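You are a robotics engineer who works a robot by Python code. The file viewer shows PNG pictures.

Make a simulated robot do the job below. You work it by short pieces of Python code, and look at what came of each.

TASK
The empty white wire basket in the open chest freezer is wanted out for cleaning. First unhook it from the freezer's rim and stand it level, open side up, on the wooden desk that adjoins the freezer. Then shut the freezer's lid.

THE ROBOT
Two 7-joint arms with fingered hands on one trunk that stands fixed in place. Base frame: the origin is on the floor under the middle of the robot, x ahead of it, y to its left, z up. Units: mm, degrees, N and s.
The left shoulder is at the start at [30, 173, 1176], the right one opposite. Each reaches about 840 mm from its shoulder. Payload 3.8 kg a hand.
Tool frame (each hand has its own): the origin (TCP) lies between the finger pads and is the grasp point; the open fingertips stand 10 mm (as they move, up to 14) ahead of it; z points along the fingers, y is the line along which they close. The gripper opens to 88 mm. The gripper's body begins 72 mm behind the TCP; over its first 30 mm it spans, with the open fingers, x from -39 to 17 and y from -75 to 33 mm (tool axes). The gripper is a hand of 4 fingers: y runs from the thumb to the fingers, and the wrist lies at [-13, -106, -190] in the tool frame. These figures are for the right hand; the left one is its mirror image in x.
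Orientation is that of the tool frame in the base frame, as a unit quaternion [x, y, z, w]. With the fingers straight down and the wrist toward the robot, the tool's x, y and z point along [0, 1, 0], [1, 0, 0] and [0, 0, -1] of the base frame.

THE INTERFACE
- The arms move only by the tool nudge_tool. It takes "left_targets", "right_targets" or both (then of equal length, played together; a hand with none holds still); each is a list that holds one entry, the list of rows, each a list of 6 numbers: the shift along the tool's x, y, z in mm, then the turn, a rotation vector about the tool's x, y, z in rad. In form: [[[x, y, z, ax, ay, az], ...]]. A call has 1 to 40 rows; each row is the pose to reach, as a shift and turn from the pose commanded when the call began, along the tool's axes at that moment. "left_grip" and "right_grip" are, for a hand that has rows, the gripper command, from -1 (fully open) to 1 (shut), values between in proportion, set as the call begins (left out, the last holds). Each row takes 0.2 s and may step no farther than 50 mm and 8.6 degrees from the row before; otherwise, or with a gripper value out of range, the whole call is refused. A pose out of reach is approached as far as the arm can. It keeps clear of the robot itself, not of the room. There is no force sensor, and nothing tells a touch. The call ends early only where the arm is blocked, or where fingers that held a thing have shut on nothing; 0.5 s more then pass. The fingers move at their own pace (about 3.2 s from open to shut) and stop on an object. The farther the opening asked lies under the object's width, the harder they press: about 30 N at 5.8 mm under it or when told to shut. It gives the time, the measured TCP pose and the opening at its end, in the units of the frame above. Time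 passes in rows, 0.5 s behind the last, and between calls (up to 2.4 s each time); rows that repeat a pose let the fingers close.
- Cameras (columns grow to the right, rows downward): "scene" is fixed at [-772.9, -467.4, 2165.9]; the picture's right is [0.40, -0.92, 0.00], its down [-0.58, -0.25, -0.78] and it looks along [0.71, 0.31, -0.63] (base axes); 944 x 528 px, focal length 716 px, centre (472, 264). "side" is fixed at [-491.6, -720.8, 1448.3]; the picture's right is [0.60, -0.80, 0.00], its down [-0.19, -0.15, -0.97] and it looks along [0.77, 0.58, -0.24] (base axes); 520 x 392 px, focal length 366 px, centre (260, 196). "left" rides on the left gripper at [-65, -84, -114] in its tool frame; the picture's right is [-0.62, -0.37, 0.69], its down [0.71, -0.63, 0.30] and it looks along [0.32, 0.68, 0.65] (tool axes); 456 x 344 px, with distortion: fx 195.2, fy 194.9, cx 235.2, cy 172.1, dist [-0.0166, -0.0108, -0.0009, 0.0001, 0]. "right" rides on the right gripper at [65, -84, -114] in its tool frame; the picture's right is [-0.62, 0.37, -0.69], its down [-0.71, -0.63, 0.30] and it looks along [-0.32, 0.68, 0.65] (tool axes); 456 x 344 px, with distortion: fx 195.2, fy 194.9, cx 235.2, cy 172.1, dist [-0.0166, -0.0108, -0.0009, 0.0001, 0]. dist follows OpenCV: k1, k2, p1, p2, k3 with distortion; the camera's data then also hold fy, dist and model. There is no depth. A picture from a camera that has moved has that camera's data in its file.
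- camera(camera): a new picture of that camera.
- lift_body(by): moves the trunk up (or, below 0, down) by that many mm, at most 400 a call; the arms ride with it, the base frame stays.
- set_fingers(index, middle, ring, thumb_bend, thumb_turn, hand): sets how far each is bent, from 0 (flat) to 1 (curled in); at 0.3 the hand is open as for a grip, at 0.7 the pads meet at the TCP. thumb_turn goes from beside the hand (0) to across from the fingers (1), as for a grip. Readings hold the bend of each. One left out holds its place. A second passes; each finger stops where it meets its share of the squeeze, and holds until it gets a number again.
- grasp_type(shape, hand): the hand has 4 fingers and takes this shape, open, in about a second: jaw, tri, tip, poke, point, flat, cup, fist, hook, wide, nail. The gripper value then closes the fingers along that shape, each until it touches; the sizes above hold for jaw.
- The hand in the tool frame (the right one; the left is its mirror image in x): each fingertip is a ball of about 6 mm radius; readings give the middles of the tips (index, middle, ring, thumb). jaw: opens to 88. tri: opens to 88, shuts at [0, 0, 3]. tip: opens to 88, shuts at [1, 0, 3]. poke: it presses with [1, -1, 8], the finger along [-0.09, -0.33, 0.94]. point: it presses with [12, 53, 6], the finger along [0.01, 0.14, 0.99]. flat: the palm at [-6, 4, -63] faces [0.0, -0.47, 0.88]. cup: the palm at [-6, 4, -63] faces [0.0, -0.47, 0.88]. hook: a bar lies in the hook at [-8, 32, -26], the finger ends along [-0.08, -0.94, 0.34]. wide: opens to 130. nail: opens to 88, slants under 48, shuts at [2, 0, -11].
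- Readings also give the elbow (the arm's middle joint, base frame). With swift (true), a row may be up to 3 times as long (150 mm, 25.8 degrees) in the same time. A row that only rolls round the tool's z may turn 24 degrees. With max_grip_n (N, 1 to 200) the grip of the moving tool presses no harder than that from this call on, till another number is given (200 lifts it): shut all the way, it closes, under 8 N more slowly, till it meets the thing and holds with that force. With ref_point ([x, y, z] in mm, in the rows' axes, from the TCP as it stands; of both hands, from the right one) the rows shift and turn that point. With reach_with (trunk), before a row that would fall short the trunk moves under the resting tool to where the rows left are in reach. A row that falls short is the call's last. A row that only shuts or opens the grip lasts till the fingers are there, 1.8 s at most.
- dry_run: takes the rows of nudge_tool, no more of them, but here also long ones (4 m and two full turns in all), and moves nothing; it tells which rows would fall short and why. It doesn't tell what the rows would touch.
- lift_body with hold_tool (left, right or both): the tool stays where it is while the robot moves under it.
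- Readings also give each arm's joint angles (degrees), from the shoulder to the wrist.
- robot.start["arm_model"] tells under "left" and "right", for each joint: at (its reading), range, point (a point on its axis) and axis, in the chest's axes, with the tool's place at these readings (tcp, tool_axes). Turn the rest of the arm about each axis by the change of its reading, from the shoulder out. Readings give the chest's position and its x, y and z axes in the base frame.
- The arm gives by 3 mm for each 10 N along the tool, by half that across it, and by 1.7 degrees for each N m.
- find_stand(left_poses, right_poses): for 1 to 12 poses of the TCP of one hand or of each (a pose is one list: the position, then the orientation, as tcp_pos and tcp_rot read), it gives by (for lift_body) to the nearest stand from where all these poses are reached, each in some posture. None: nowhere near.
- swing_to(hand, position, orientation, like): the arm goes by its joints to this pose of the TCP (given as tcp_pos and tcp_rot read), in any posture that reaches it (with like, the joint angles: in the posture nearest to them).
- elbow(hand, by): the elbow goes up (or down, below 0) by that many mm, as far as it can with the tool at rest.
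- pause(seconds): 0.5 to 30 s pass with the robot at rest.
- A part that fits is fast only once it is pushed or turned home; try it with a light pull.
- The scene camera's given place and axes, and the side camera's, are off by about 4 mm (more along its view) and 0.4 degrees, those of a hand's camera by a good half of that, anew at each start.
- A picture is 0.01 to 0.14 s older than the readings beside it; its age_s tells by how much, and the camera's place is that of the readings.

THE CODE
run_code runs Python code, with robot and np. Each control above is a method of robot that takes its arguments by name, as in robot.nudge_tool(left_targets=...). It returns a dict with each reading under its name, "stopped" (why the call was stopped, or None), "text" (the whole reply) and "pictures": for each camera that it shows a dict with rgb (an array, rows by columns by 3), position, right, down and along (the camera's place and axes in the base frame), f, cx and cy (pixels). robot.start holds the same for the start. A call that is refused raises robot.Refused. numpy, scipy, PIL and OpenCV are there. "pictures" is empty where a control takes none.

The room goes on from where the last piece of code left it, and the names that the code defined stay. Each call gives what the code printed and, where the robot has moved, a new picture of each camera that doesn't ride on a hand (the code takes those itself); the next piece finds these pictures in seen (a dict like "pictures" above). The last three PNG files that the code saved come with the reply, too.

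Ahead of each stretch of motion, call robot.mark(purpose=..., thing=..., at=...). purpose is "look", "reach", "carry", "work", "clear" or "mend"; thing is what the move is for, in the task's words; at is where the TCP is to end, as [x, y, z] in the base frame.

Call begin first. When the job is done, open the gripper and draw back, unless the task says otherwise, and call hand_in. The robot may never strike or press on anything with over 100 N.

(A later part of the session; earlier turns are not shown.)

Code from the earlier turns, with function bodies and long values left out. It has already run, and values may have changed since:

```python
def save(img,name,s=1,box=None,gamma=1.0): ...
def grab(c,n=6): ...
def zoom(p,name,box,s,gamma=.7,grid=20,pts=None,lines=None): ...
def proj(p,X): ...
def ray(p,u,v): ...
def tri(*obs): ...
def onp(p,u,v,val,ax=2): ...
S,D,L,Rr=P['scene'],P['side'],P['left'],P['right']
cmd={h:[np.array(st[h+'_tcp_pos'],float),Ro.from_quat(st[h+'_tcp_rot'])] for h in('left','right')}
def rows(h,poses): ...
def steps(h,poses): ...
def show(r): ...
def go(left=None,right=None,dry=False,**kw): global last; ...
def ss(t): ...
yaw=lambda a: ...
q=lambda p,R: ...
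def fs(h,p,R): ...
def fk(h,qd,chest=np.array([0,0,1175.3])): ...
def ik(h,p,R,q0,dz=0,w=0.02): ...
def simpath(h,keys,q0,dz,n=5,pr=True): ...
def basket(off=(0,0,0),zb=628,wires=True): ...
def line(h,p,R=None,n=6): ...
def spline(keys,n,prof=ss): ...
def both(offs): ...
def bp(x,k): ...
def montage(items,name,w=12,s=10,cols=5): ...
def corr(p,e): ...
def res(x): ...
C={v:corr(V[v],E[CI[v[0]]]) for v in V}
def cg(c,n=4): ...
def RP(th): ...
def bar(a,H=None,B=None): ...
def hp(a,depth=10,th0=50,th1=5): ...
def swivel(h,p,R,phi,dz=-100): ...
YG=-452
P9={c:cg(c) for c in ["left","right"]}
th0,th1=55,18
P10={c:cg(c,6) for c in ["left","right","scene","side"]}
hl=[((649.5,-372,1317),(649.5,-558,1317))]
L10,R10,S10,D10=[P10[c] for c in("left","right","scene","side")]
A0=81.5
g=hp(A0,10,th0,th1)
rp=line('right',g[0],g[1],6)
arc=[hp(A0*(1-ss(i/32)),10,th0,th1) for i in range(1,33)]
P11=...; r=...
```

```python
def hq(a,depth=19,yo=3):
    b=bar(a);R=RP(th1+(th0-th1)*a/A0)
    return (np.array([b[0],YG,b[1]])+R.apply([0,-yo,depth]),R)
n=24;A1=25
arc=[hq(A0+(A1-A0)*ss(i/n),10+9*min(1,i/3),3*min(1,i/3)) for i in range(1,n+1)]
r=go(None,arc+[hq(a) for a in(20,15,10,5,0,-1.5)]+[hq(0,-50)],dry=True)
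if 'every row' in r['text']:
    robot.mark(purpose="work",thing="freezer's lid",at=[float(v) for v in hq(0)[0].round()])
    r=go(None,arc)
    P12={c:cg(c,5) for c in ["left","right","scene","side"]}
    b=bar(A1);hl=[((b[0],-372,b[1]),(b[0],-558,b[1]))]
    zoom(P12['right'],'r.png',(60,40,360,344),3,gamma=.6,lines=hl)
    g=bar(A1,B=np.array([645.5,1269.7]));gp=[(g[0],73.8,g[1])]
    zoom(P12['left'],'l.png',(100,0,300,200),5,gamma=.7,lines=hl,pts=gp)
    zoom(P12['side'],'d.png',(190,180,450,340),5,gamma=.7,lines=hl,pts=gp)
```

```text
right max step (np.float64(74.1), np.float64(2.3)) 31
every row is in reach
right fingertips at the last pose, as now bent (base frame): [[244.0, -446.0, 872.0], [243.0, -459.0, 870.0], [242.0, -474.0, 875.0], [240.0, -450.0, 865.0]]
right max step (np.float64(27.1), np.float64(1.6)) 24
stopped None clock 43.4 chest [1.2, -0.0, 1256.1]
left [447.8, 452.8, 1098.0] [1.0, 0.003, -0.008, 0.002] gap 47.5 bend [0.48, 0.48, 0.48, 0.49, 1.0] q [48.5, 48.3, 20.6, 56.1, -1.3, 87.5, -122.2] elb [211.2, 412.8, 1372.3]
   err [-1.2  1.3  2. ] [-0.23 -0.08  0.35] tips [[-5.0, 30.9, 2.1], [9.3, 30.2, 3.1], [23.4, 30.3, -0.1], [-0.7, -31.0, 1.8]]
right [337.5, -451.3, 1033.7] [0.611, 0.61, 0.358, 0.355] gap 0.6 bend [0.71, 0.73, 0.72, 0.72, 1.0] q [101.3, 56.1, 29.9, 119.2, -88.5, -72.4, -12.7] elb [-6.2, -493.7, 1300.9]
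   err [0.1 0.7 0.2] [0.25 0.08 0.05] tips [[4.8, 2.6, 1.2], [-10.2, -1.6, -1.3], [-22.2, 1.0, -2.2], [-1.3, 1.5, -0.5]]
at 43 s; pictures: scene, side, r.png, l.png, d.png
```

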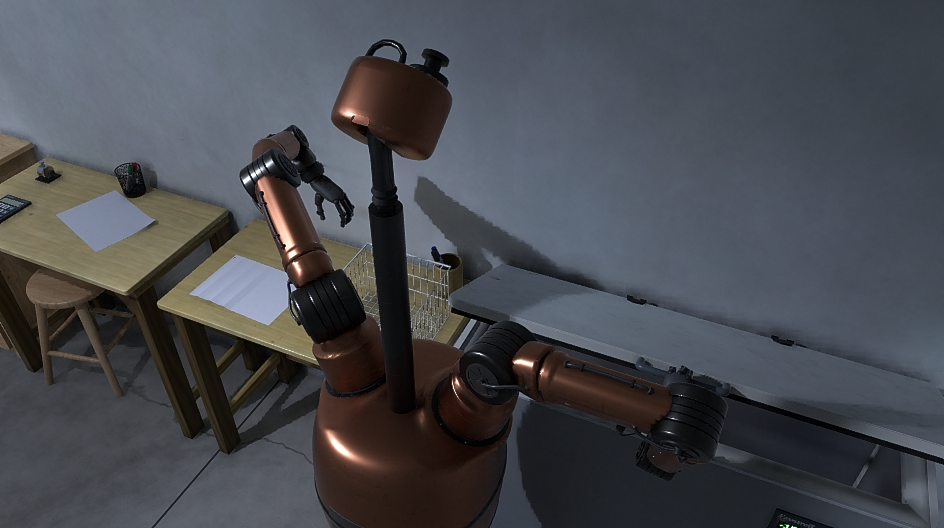

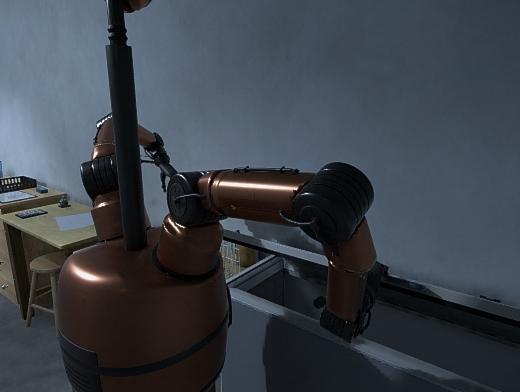

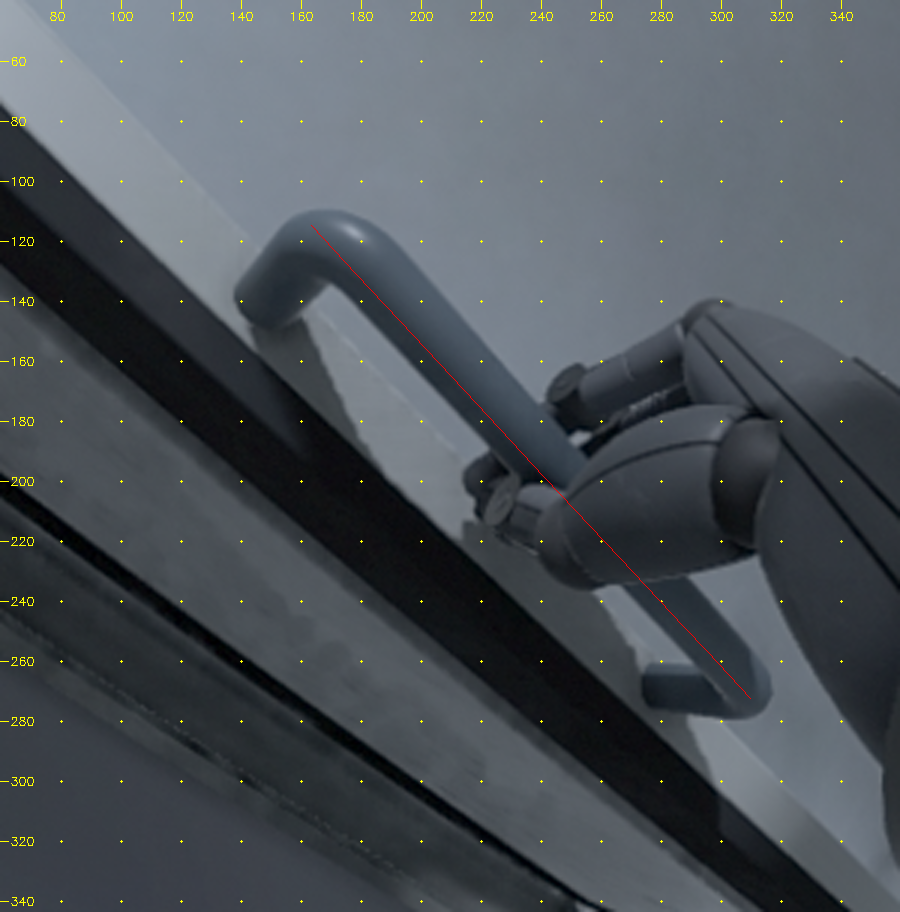

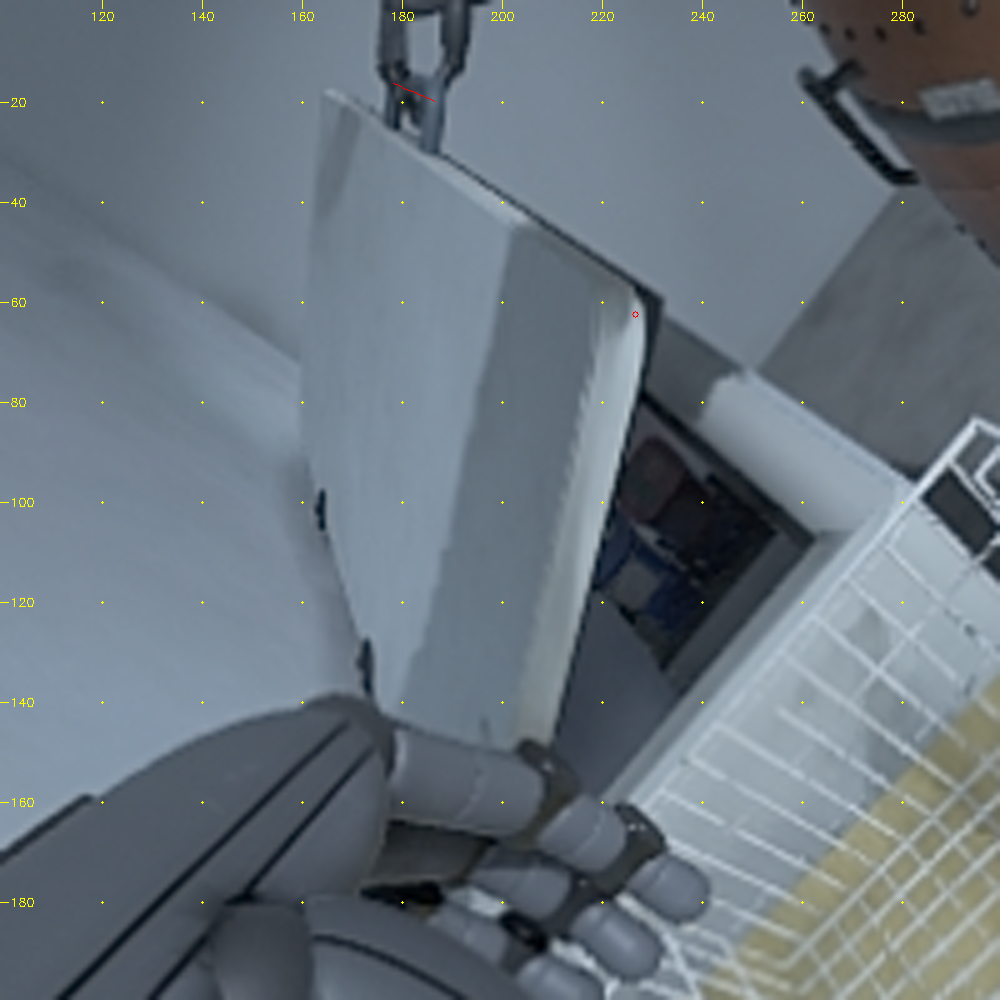

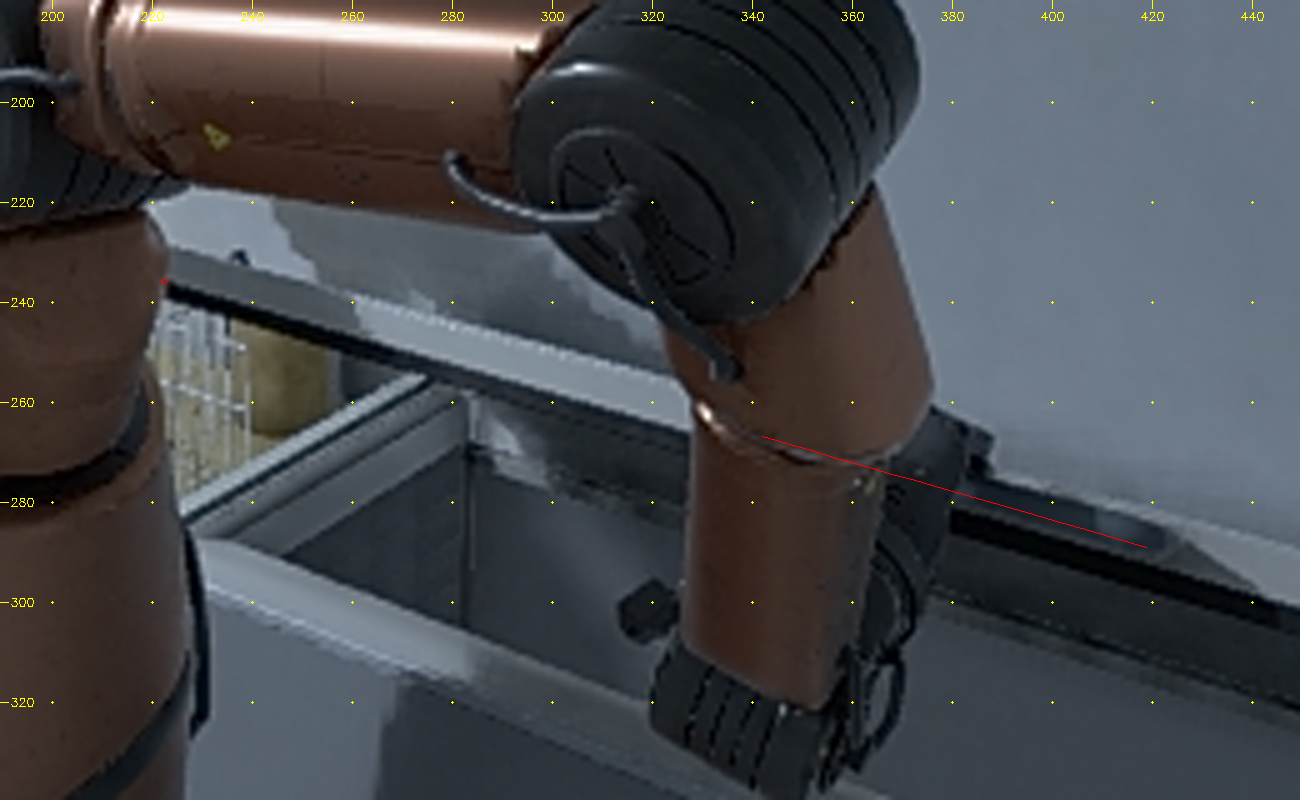

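```python
L12,R12,S12,D12=[P12[c] for c in("left","right","scene","side")]
print('hinge1',tri((S12,639,301),(L12,172.5,131.5)),'hinge2',tri((S12,783.5,341),(L12,163.7,101),(D12,491,299)))
print('bend L',onp(R12,169,121.5,-378.8,1),onp(P11['right'],163,126.5,-378.8,1),'base L',onp(R12,148,138.5,-375.5,1),onp(P11['right'],126,153,-375.5,1))
print('bend R',onp(R12,308,270.5,-551.5,1),onp(P11['right'],301,270,-551.5,1),'gTL',onp(L12,232.2,59.3,73.8,1),onp(L10,39.7,106,73.8,1))
zoom(S12,'s.png',(600,280,820,420),6,gamma=.7)
```

```text
hinge1 (array([ 720.2, -309.2,  874.9]), [0.5, 0.5]) hinge2 (array([ 719.1, -679.6,  878.1]), [1.0, 3.8, 4.7])
bend L [ 296.  -378.8 1039.3] [ 645.9 -378.8 1312.1] base L [ 341.  -375.5 1029.8] [ 646.8 -375.5 1281.7]
bend R [ 319.8 -551.5 1044.8] [ 653.8 -551.5 1310.9] gTL [ 345.5   73.8 1009. ] [ 645.7   73.8 1270.5]
at 43 s; pictures: s.png
```

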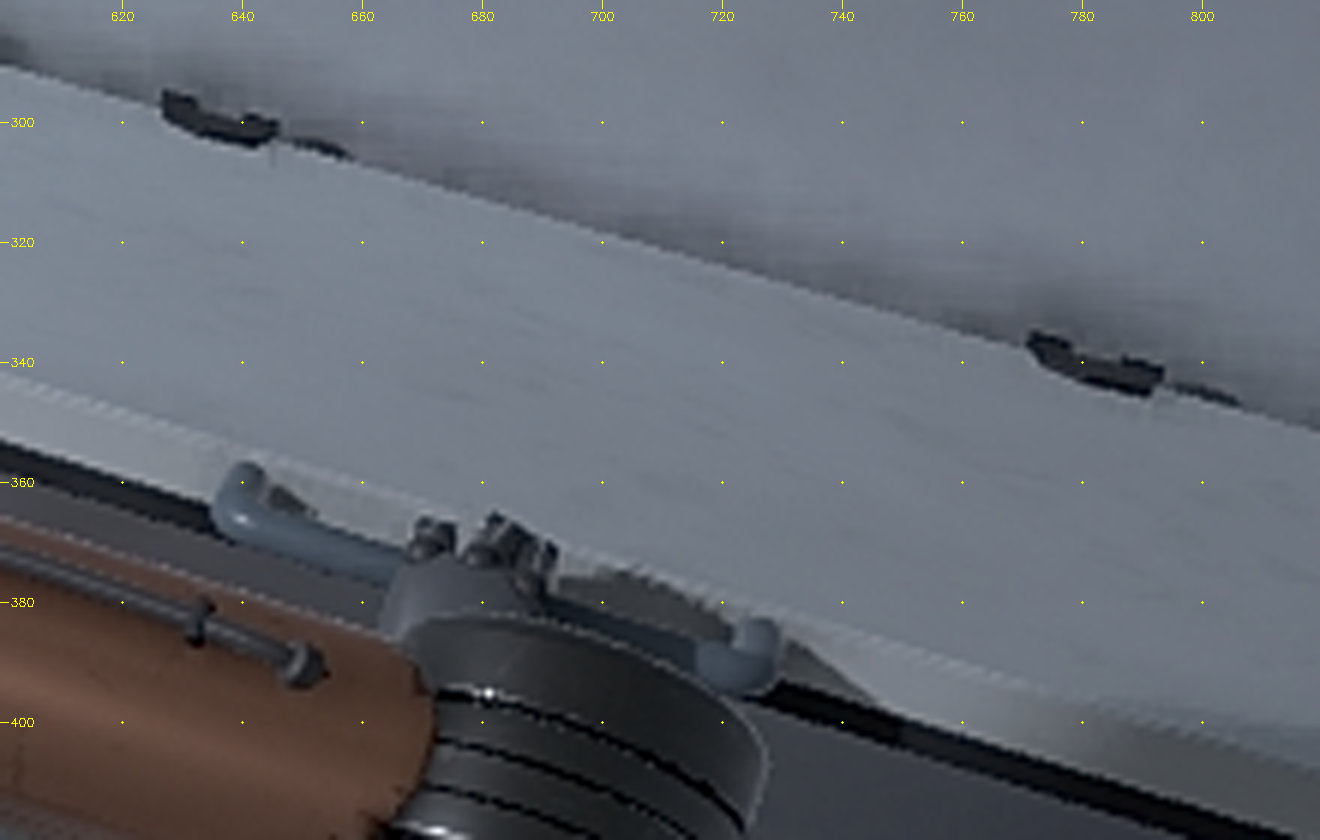

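```python
bl=tri((S12,639,365.5),(R12,169,121.5));br=tri((S12,724.5,391),(R12,308,270.5),(D12,414,286))
print(bl,br,tri((S12,640.5,359.5),(R12,148,138.5)),tri((S12,726,386),(R12,278,268)),'pred',bar(A1))
print('gTL',tri((L12,232.2,59.3),(S12,451.5,311)))
b1=(bl[0]+br[0])[[0,2]]/2;b0=np.array([651.3,1313.2])
for hx in(722,728,734,740):
    from scipy.optimize import brentq
    hz=brentq(lambda z:np.hypot(*(b1-[hx,z]))-np.hypot(*(b0-[hx,z])),800,950)
    Hh=np.array([hx,hz]);ang=lambda v:np.degrees(np.arctan2(v[1],-v[0]))
    turned=ang(b0-Hh)-ang(b1-Hh)
    print(hx,round(hz,1),'turned',round(turned,1),'closed bar',bar(0,Hh).round(1),'closed gBL',bar(0,Hh,np.array([692,886])).round(1),'gT',bar(0,Hh,np.array([635,1268])).round(1))
```

```text
(array([ 323.3, -377.7, 1045.3]), [0.6, 0.6]) (array([ 321.3, -551.4, 1047.7]), [3.1, 3.0, 4.4]) (array([ 355.7, -375.3, 1031.2]), [0.7, 0.7]) (array([ 355.1, -556.5, 1030.3]), [0.1, 0.1]) pred [ 322.35889895 1045.40028732]
gTL (array([ 346.8,   72. , 1009.5]), [1.8, 1.8])
722 889.7 turned 59.1 closed bar [289.3 882.1] closed gBL [721.2 859.5] gT [335.  859.6]
728 882.3 turned 57.9 closed bar [287.1 869.8] closed gBL [719.  847.2] gT [332.8 847.3]
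734 874.9 turned 56.7 closed bar [284.9 857.6] closed gBL [716.8 835. ] gT [330.6 835.1]
740 867.5 turned 55.5 closed bar [282.7 845.4] closed gBL [714.6 822.8] gT [328.4 822.9]
at 43 s; pictures: none, as the robot has not moved
```

```python
H=np.array([734,874.9]);n=16;A2=-1.0
arc=[hq(A1+(A2-A1)*(1-(1-ss(i/n))**1.25),21) for i in range(1,n+1)]
r=go(None,arc+[hq(0,-50)],dry=True)
if 'every row' in r['text']:
    robot.mark(purpose="work",thing="freezer's lid",at=[float(v) for v in arc[-1][0].round()])
    r=go(None,arc)
    P13={c:cg(c,5) for c in ["left","right","scene","side"]}
    b=bar(0);hl=[((b[0],-372,b[1]),(b[0],-558,b[1]))]
    zoom(P13['right'],'r.png',(0,0,400,344),3,gamma=.55,lines=hl)
    zoom(P13['left'],'l.png',(170,30,320,180),6,gamma=.7)
    zoom(P13['side'],'d.png',(200,230,420,392),6,gamma=.7)
```

```text
right max step (np.float64(74.1), np.float64(1.2)) 17
every row is in reach
right fingertips at the last pose, as now bent (base frame): [[239.0, -446.0, 873.0], [234.0, -461.0, 869.0], [234.0, -473.0, 872.0], [235.0, -452.0, 872.0]]
right max step (np.float64(20.2), np.float64(1.2)) 16
stopped None clock 47.1 chest [1.4, 0.2, 1256.1]
left [448.0, 452.9, 1097.6] [1.0, 0.003, -0.008, 0.002] gap 47.5 bend [0.48, 0.48, 0.48, 0.49, 1.0] q [48.4, 48.3, 20.6, 56.1, -1.3, 87.5, -122.2] elb [211.2, 412.8, 1372.3]
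   err [-1.   1.4  1.6] [-0.23 -0.08  0.35] tips [[-5.0, 30.9, 2.1], [9.3, 30.2, 3.1], [23.4, 30.3, -0.1], [-0.7, -31.0, 1.8]]
right [304.7, -451.9, 841.9] [0.569, 0.571, 0.419, 0.417] gap 0.2 bend [0.71, 0.73, 0.73, 0.74, 1.0] q [97.3, 96.1, 22.3, 71.2, -106.4, -90.4, -3.2] elb [4.8, -445.6, 1087.8]
   err [0.3 0.1 1.3] [ 0.03 -0.05  0.23] tips [[4.8, 2.6, 1.2], [-10.0, -0.7, -0.8], [-22.1, -1.0, -3.1], [-0.8, 1.4, 0.2]]
at 47 s; pictures: scene, side, r.png, l.png, d.png
```

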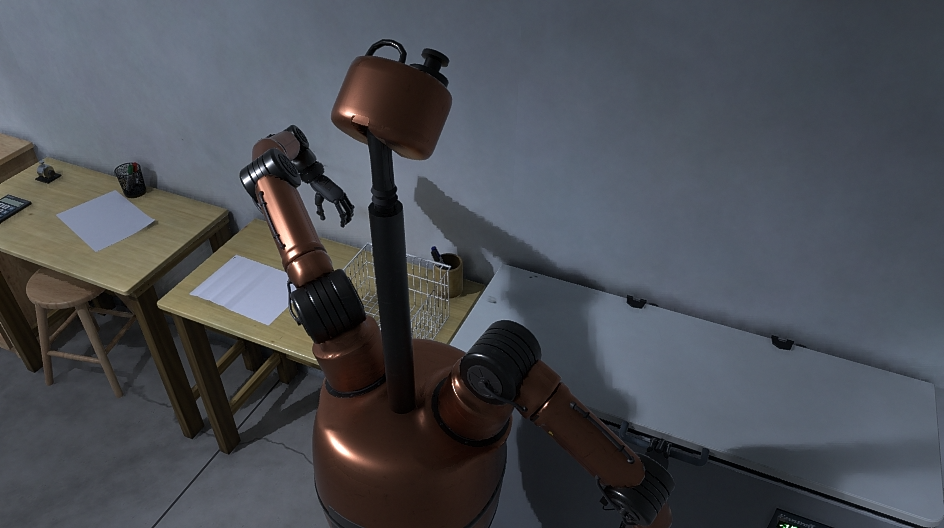

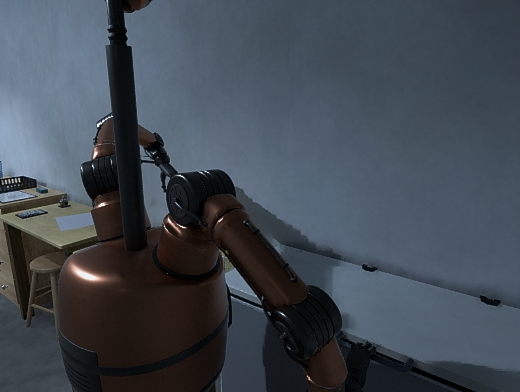

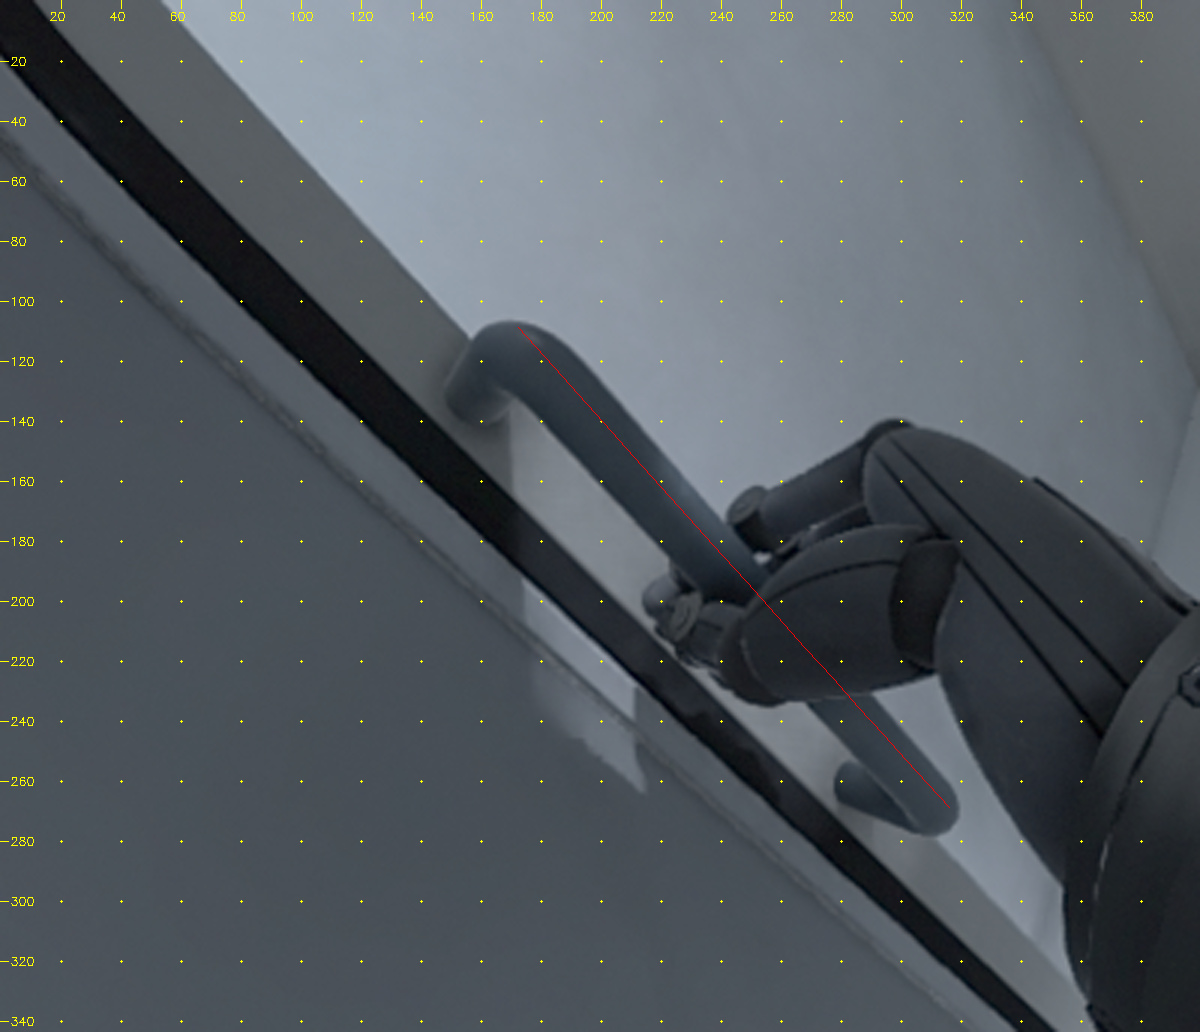

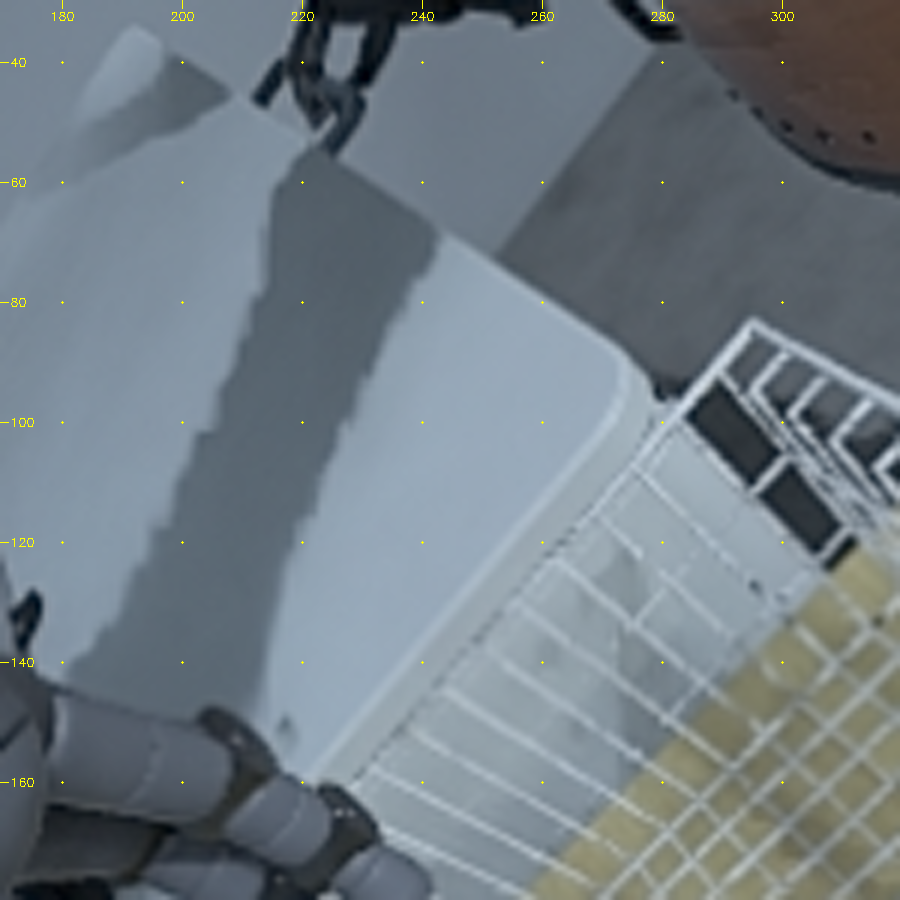

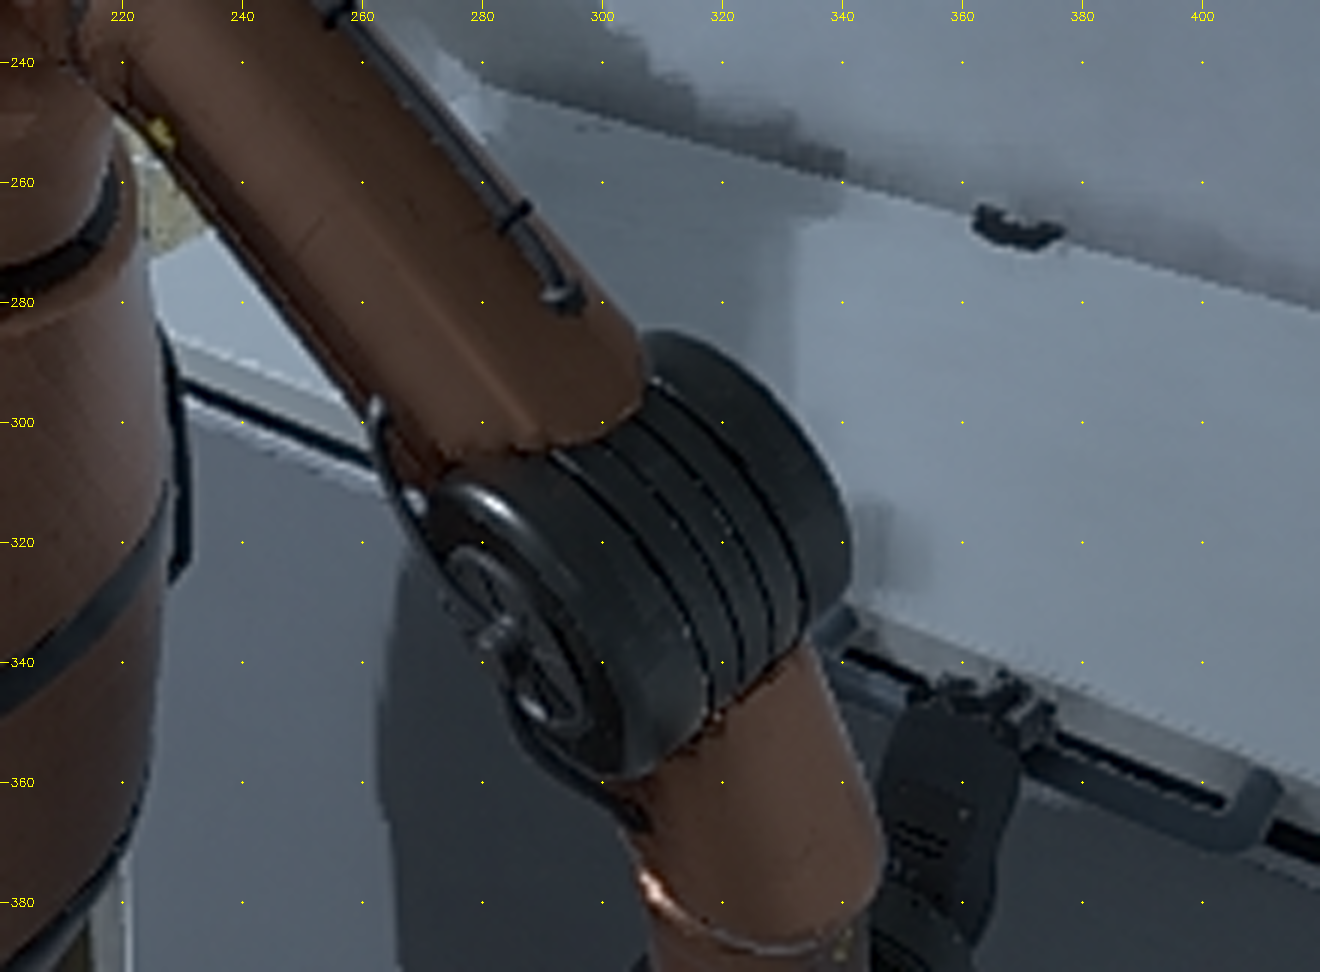

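```python
L13,R13,S13,D13=[P13[c] for c in("left","right","scene","side")]
print('band',onp(R13,100,90,330,0),onp(R13,100,115.5,330,0),'lid top',onp(R13,100,50,329,0))
print('base',tri((R13,159,130),(D13,339.5,333)),tri((R13,285,261),(D13,410,360)))
print('side top edge',onp(L13,272,96,85,1),onp(L13,224,156,85,1),'seam',onp(L13,272,110,88,1),onp(L13,230,158.5,88,1))
r=go(None,[hq(-1.35,20.5),hq(-1.7,20)])
P14={c:cg(c,5) for c in ["left","right","scene","side"]}
for c,cols,rng in(('side',(245,440,470),None),('scene',(800,860),None)):
    for u in cols:
        for PP in(P13,P14):
            g=PP[c]['rgb'][:,u-3:u+4].mean((1,2));v0=285 if c=='side' else 450;v1=392 if c=='side' else 512
            k=v0+np.argmin(g[v0:v1]);print(c,u,k,g[k-6:k+6].round())
zoom(P14['right'],'r.png',(0,0,400,344),3,gamma=.55)
```

```text
band [ 330.  -326.3  846.6] [ 330.  -340.4  833.2] lid top [ 329.  -303.6  867.9]
base (array([ 323.7, -375.4,  855.4]), [1.6, 1.6]) (array([ 324.3, -558.7,  856.6]), [1.7, 1.7])
side top edge [341.2  85.  863.8] [558.8  85.  858.1] seam [367.3  88.  834.3] [555.9  88.  835.9]
right max step (np.float64(2.6), np.float64(0.2)) 2
stopped None clock 47.8 chest [0.4, 0.7, 1255.3]
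left [449.5, 452.4, 1095.9] [1.0, 0.003, -0.008, 0.002] gap 47.5 bend [0.48, 0.48, 0.48, 0.49, 1.0] q [48.4, 48.3, 20.6, 56.1, -1.3, 87.5, -122.2] elb [211.2, 412.8, 1372.3]
   err [ 0.5  0.9 -0.1] [-0.23 -0.08  0.35] tips [[-5.0, 30.9, 2.1], [9.3, 30.2, 3.1], [23.4, 30.3, -0.1], [-0.7, -31.0, 1.8]]
right [305.1, -450.3, 842.3] [0.568, 0.572, 0.419, 0.418] gap 0.2 bend [0.71, 0.73, 0.73, 0.76, 1.0] q [97.1, 96.6, 22.3, 70.3, -106.4, -90.7, -2.8] elb [4.3, -447.3, 1081.0]
   err [1.3 1.7 6.8] [-0.13  0.2   0.31] tips [[5.4, 3.6, 1.5], [-10.0, -1.5, 0.0], [-21.6, -1.1, -3.6], [-0.8, 0.8, 0.1]]
side 245 300 [ 98. 100. 102.  99.  71.  33.  11.  40.  90. 105.  98.  72.]
side 245 300 [ 98. 100. 102.  99.  71.  33.  12.  40.  89. 105.  98.  72.]
side 440 380 [40. 41. 40. 22. 10.  2.  2.  5. 18. 29. 41. 38.]
side 440 380 [40. 41. 40. 22. 10.  2.  2.  6. 18. 28. 41. 38.]
side 470 391 [41. 41. 43. 41. 23. 10.  2.]
side 470 391 [42. 42. 43. 40. 23. 10.  2.]
scene 800 487 [56. 57. 57. 60. 40. 14.  2.  9. 29. 50. 60. 55.]
scene 800 487 [56. 56. 57. 60. 40. 14.  1.  9. 29. 50. 60. 55.]
scene 860 507 [102. 102. 103. 107.  75.  29.   6.  10.  36.  87. 100.  90.]
scene 860 507 [102. 103. 103. 108.  76.  29.   6.  11.  40.  87. 100.  90.]
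at 48 s; pictures: scene, side, r.png
```

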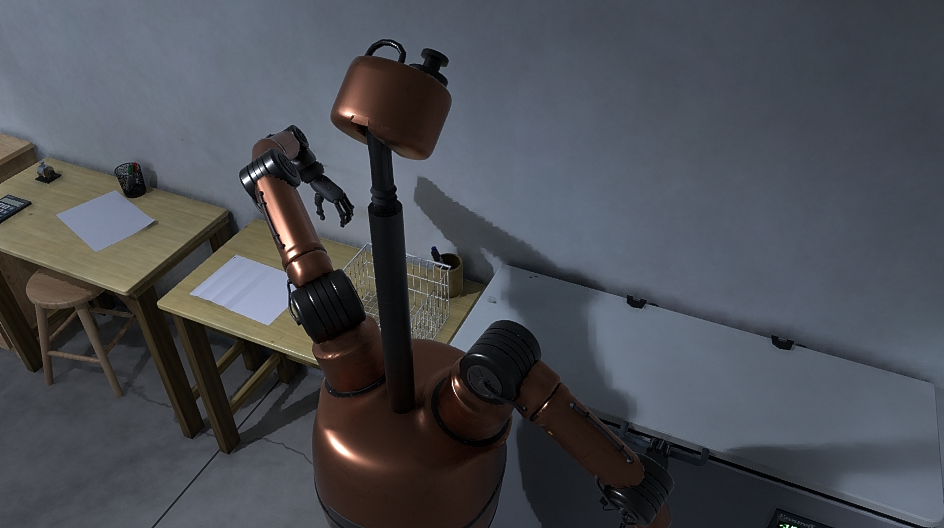

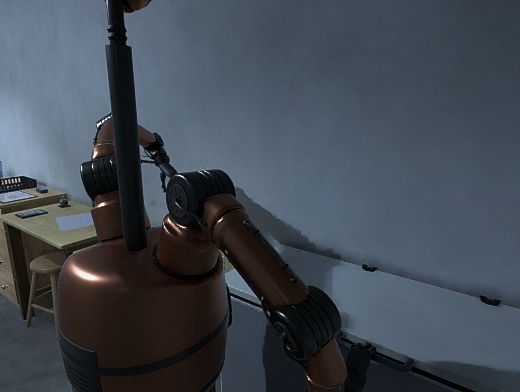

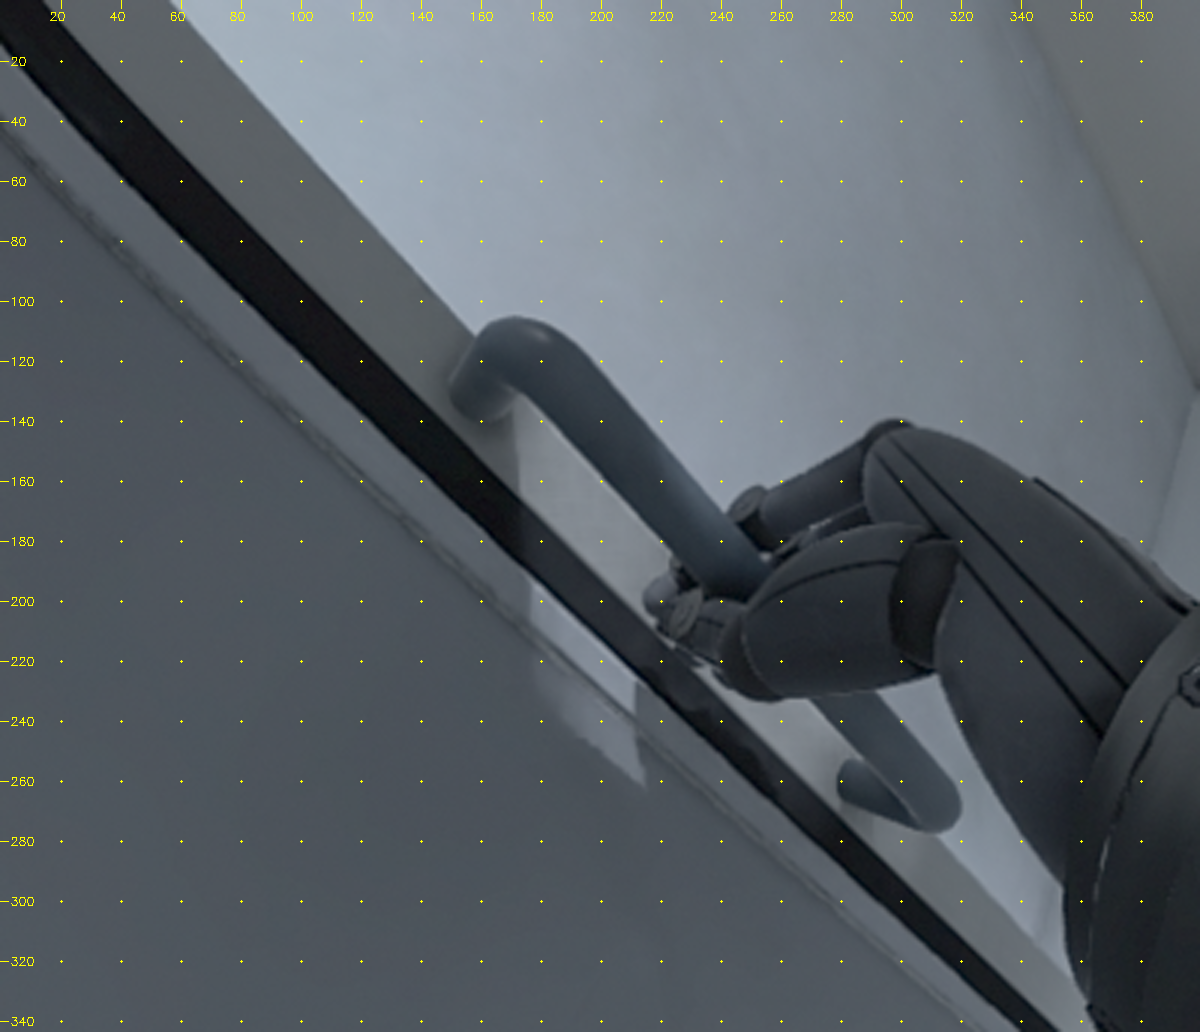

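```python
rp=[hq(-1.0,20),hq(-0.7,19),hq(-0.4,18),hq(-0.1,16,2),hq(0,14,1),hq(0,11,0),hq(0,6,0),hq(0,-4,0),hq(0,-20,0),hq(0,-40,0),hq(0,-60,0),hq(0,-75,0),hq(0,-83,0),hq(0,-85,0)]
r=go(None,rp,dry=True)
if 'every row' in r['text']:
    robot.mark(purpose="clear",thing="freezer's lid",at=[float(v) for v in rp[-1][0].round()])
    r=go(None,rp,right_grip=-1)
    P15={c:cg(c,5) for c in ["left","right","scene","side"]}
    for c,cols in(('side',(440,)),('scene',(800,860))):
        for u in cols:
            for PP in(P14,P15):
                g=PP[c]['rgb'][:,u-3:u+4].mean((1,2));v0=285 if c=='side' else 450;v1=392 if c=='side' else 512
                k=v0+np.argmin(g[v0:v1]);print(c,u,k,g[k-6:k+6].round())
    zoom(P15['right'],'r.png',(0,0,456,344),2,gamma=.55,grid=0)
    zoom(P15['left'],'l.png',(130,0,456,344),3,gamma=.8,grid=0,lines=basket((-79,473,124),wires=False))
    a=np.vstack([S['rgb'][150:400,0:520],P15['scene']['rgb'][150:400,0:520]]);save(a,'cmp.png',2,gamma=.8)
```

```text
right max step (np.float64(20.0), np.float64(0.3)) 14
every row is in reach
right fingertips at the last pose, as now bent (base frame): [[207.0, -446.0, 888.0], [203.0, -461.0, 883.0], [199.0, -473.0, 885.0], [204.0, -452.0, 886.0]]
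right max step (np.float64(20.0), np.float64(0.3)) 14
stopped None clock 51.5 chest [1.2, 0.3, 1256.3]
left [448.3, 451.6, 1097.9] [1.0, 0.003, -0.008, 0.002] gap 47.5 bend [0.48, 0.48, 0.48, 0.49, 1.0] q [48.4, 48.3, 20.6, 56.1, -1.3, 87.5, -122.2] elb [211.2, 412.8, 1372.3]
   err [-0.7  0.1  1.9] [-0.23 -0.08  0.35] tips [[-5.0, 30.9, 2.1], [9.3, 30.2, 3.1], [23.4, 30.3, -0.1], [-0.7, -31.0, 1.8]]
right [204.1, -451.3, 884.1] [0.573, 0.572, 0.417, 0.413] gap 86.1 bend [0.31, 0.3, 0.3, 0.3, 0.97] q [108.4, 86.3, 16.4, 84.3, -112.2, -96.1, -5.3] elb [-64.4, -459.6, 1137.8]
   err [0.  0.7 0.2] [0.31 0.12 0.12] tips [[5.3, 48.9, 2.5], [-9.8, 50.2, 4.6], [-23.0, 50.5, 0.1], [-0.1, -50.6, 0.5]]
side 440 380 [40. 41. 40. 22. 10.  2.  2.  6. 18. 28. 41. 38.]
side 440 380 [41. 42. 40. 22. 10.  2.  2.  6. 18. 29. 42. 39.]
scene 800 487 [56. 56. 57. 60. 40. 14.  1.  9. 29. 50. 60. 55.]
scene 800 487 [56. 56. 58. 60. 40. 14.  2.  8. 27. 50. 61. 55.]
scene 860 507 [102. 103. 103. 108.  76.  29.   6.  11.  40.  87. 100.  90.]
scene 860 507 [ 98.  98.  98. 102.  72.  27.   5.  10.  35.  80.  95.  87.]
at 52 s; pictures: scene, side, r.png, l.png, cmp.png
```

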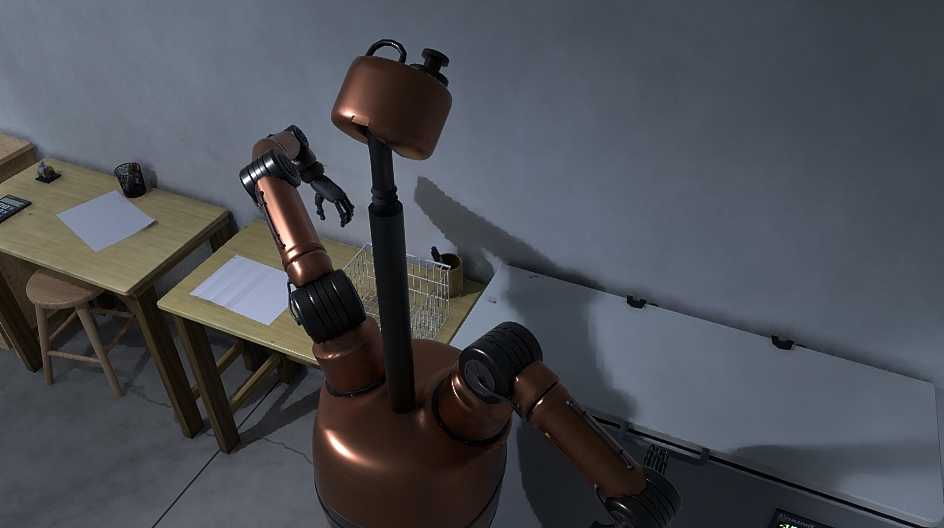

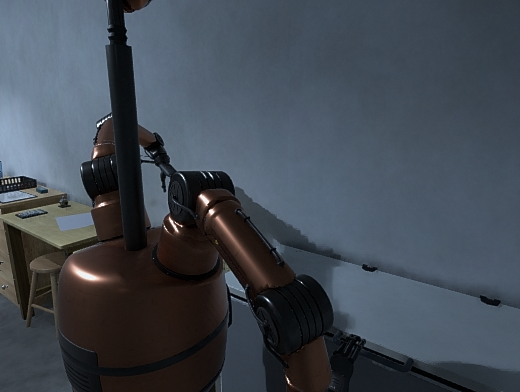

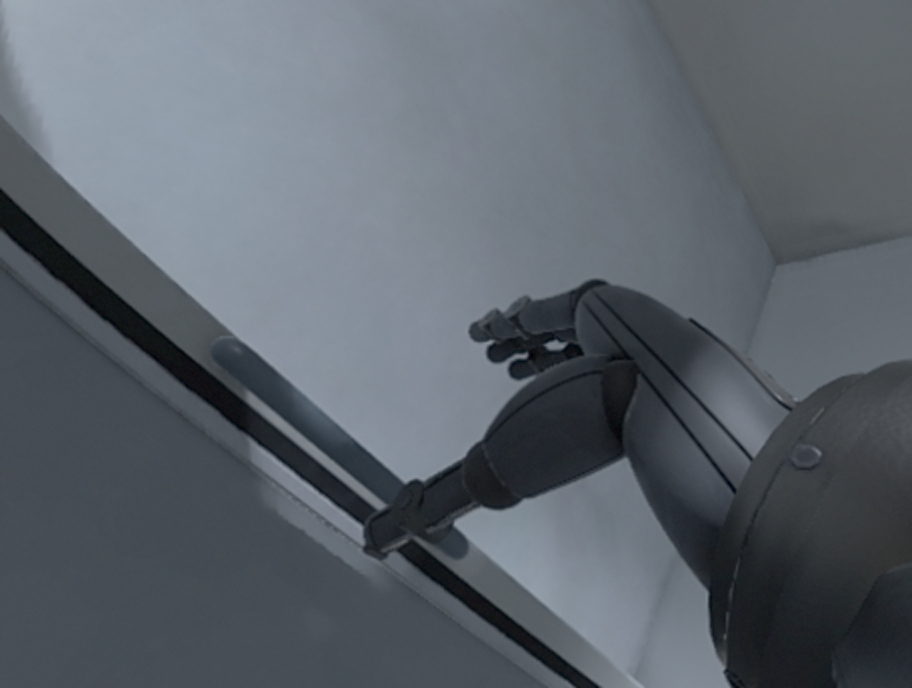

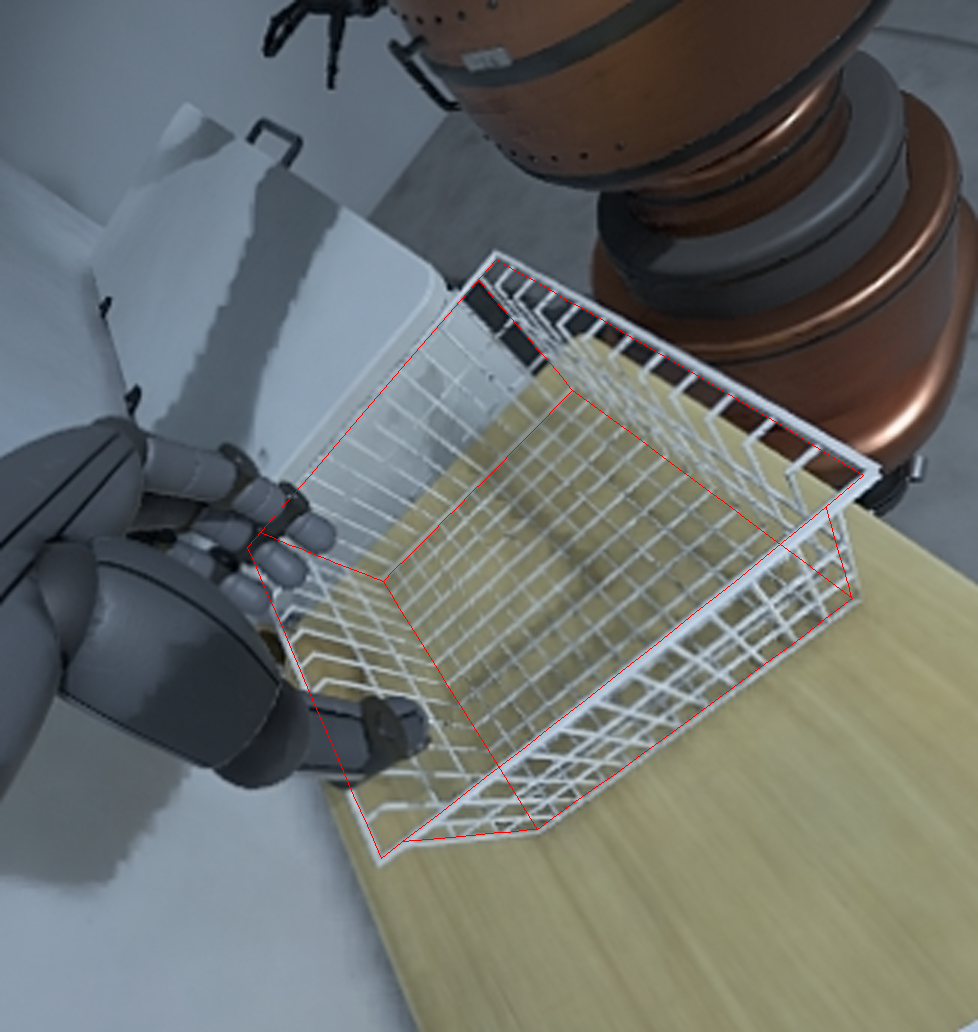

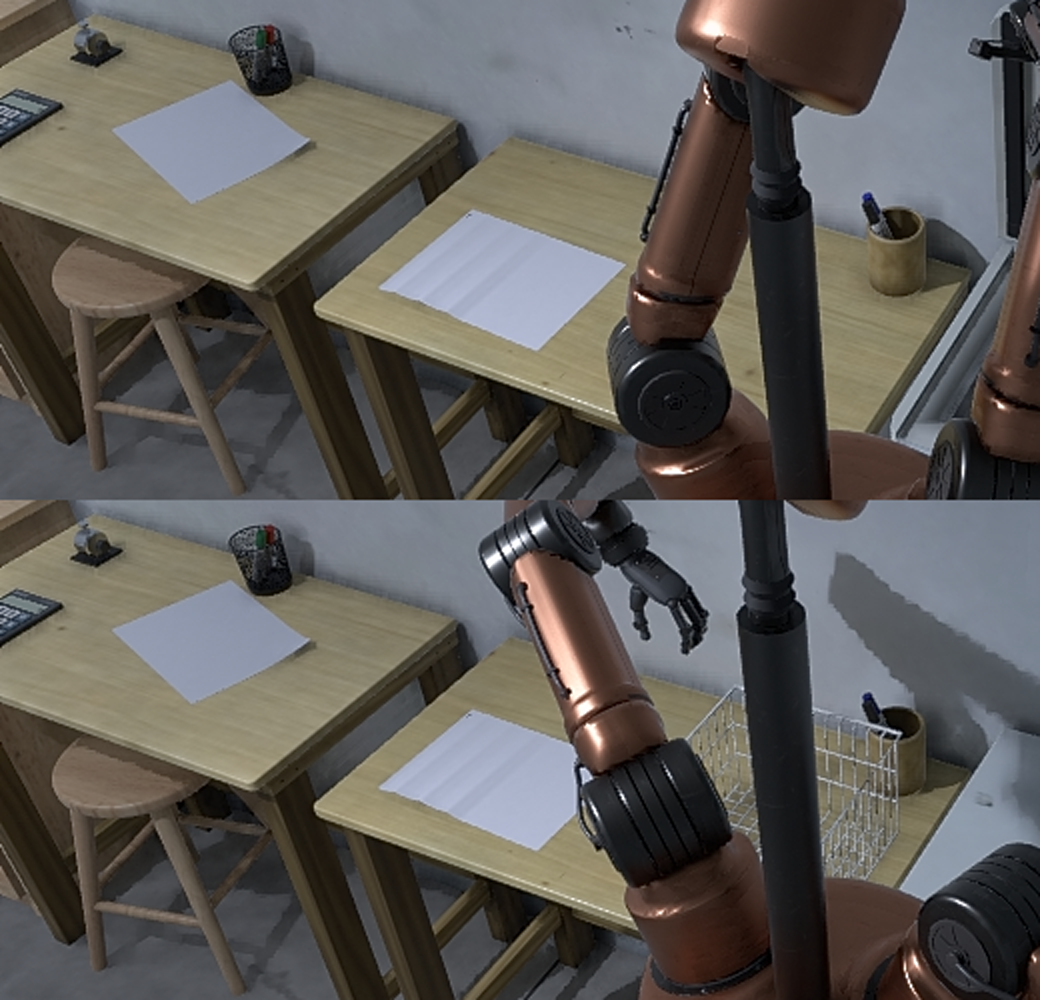

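Request:
hand_in()

```text
Handed in.
```

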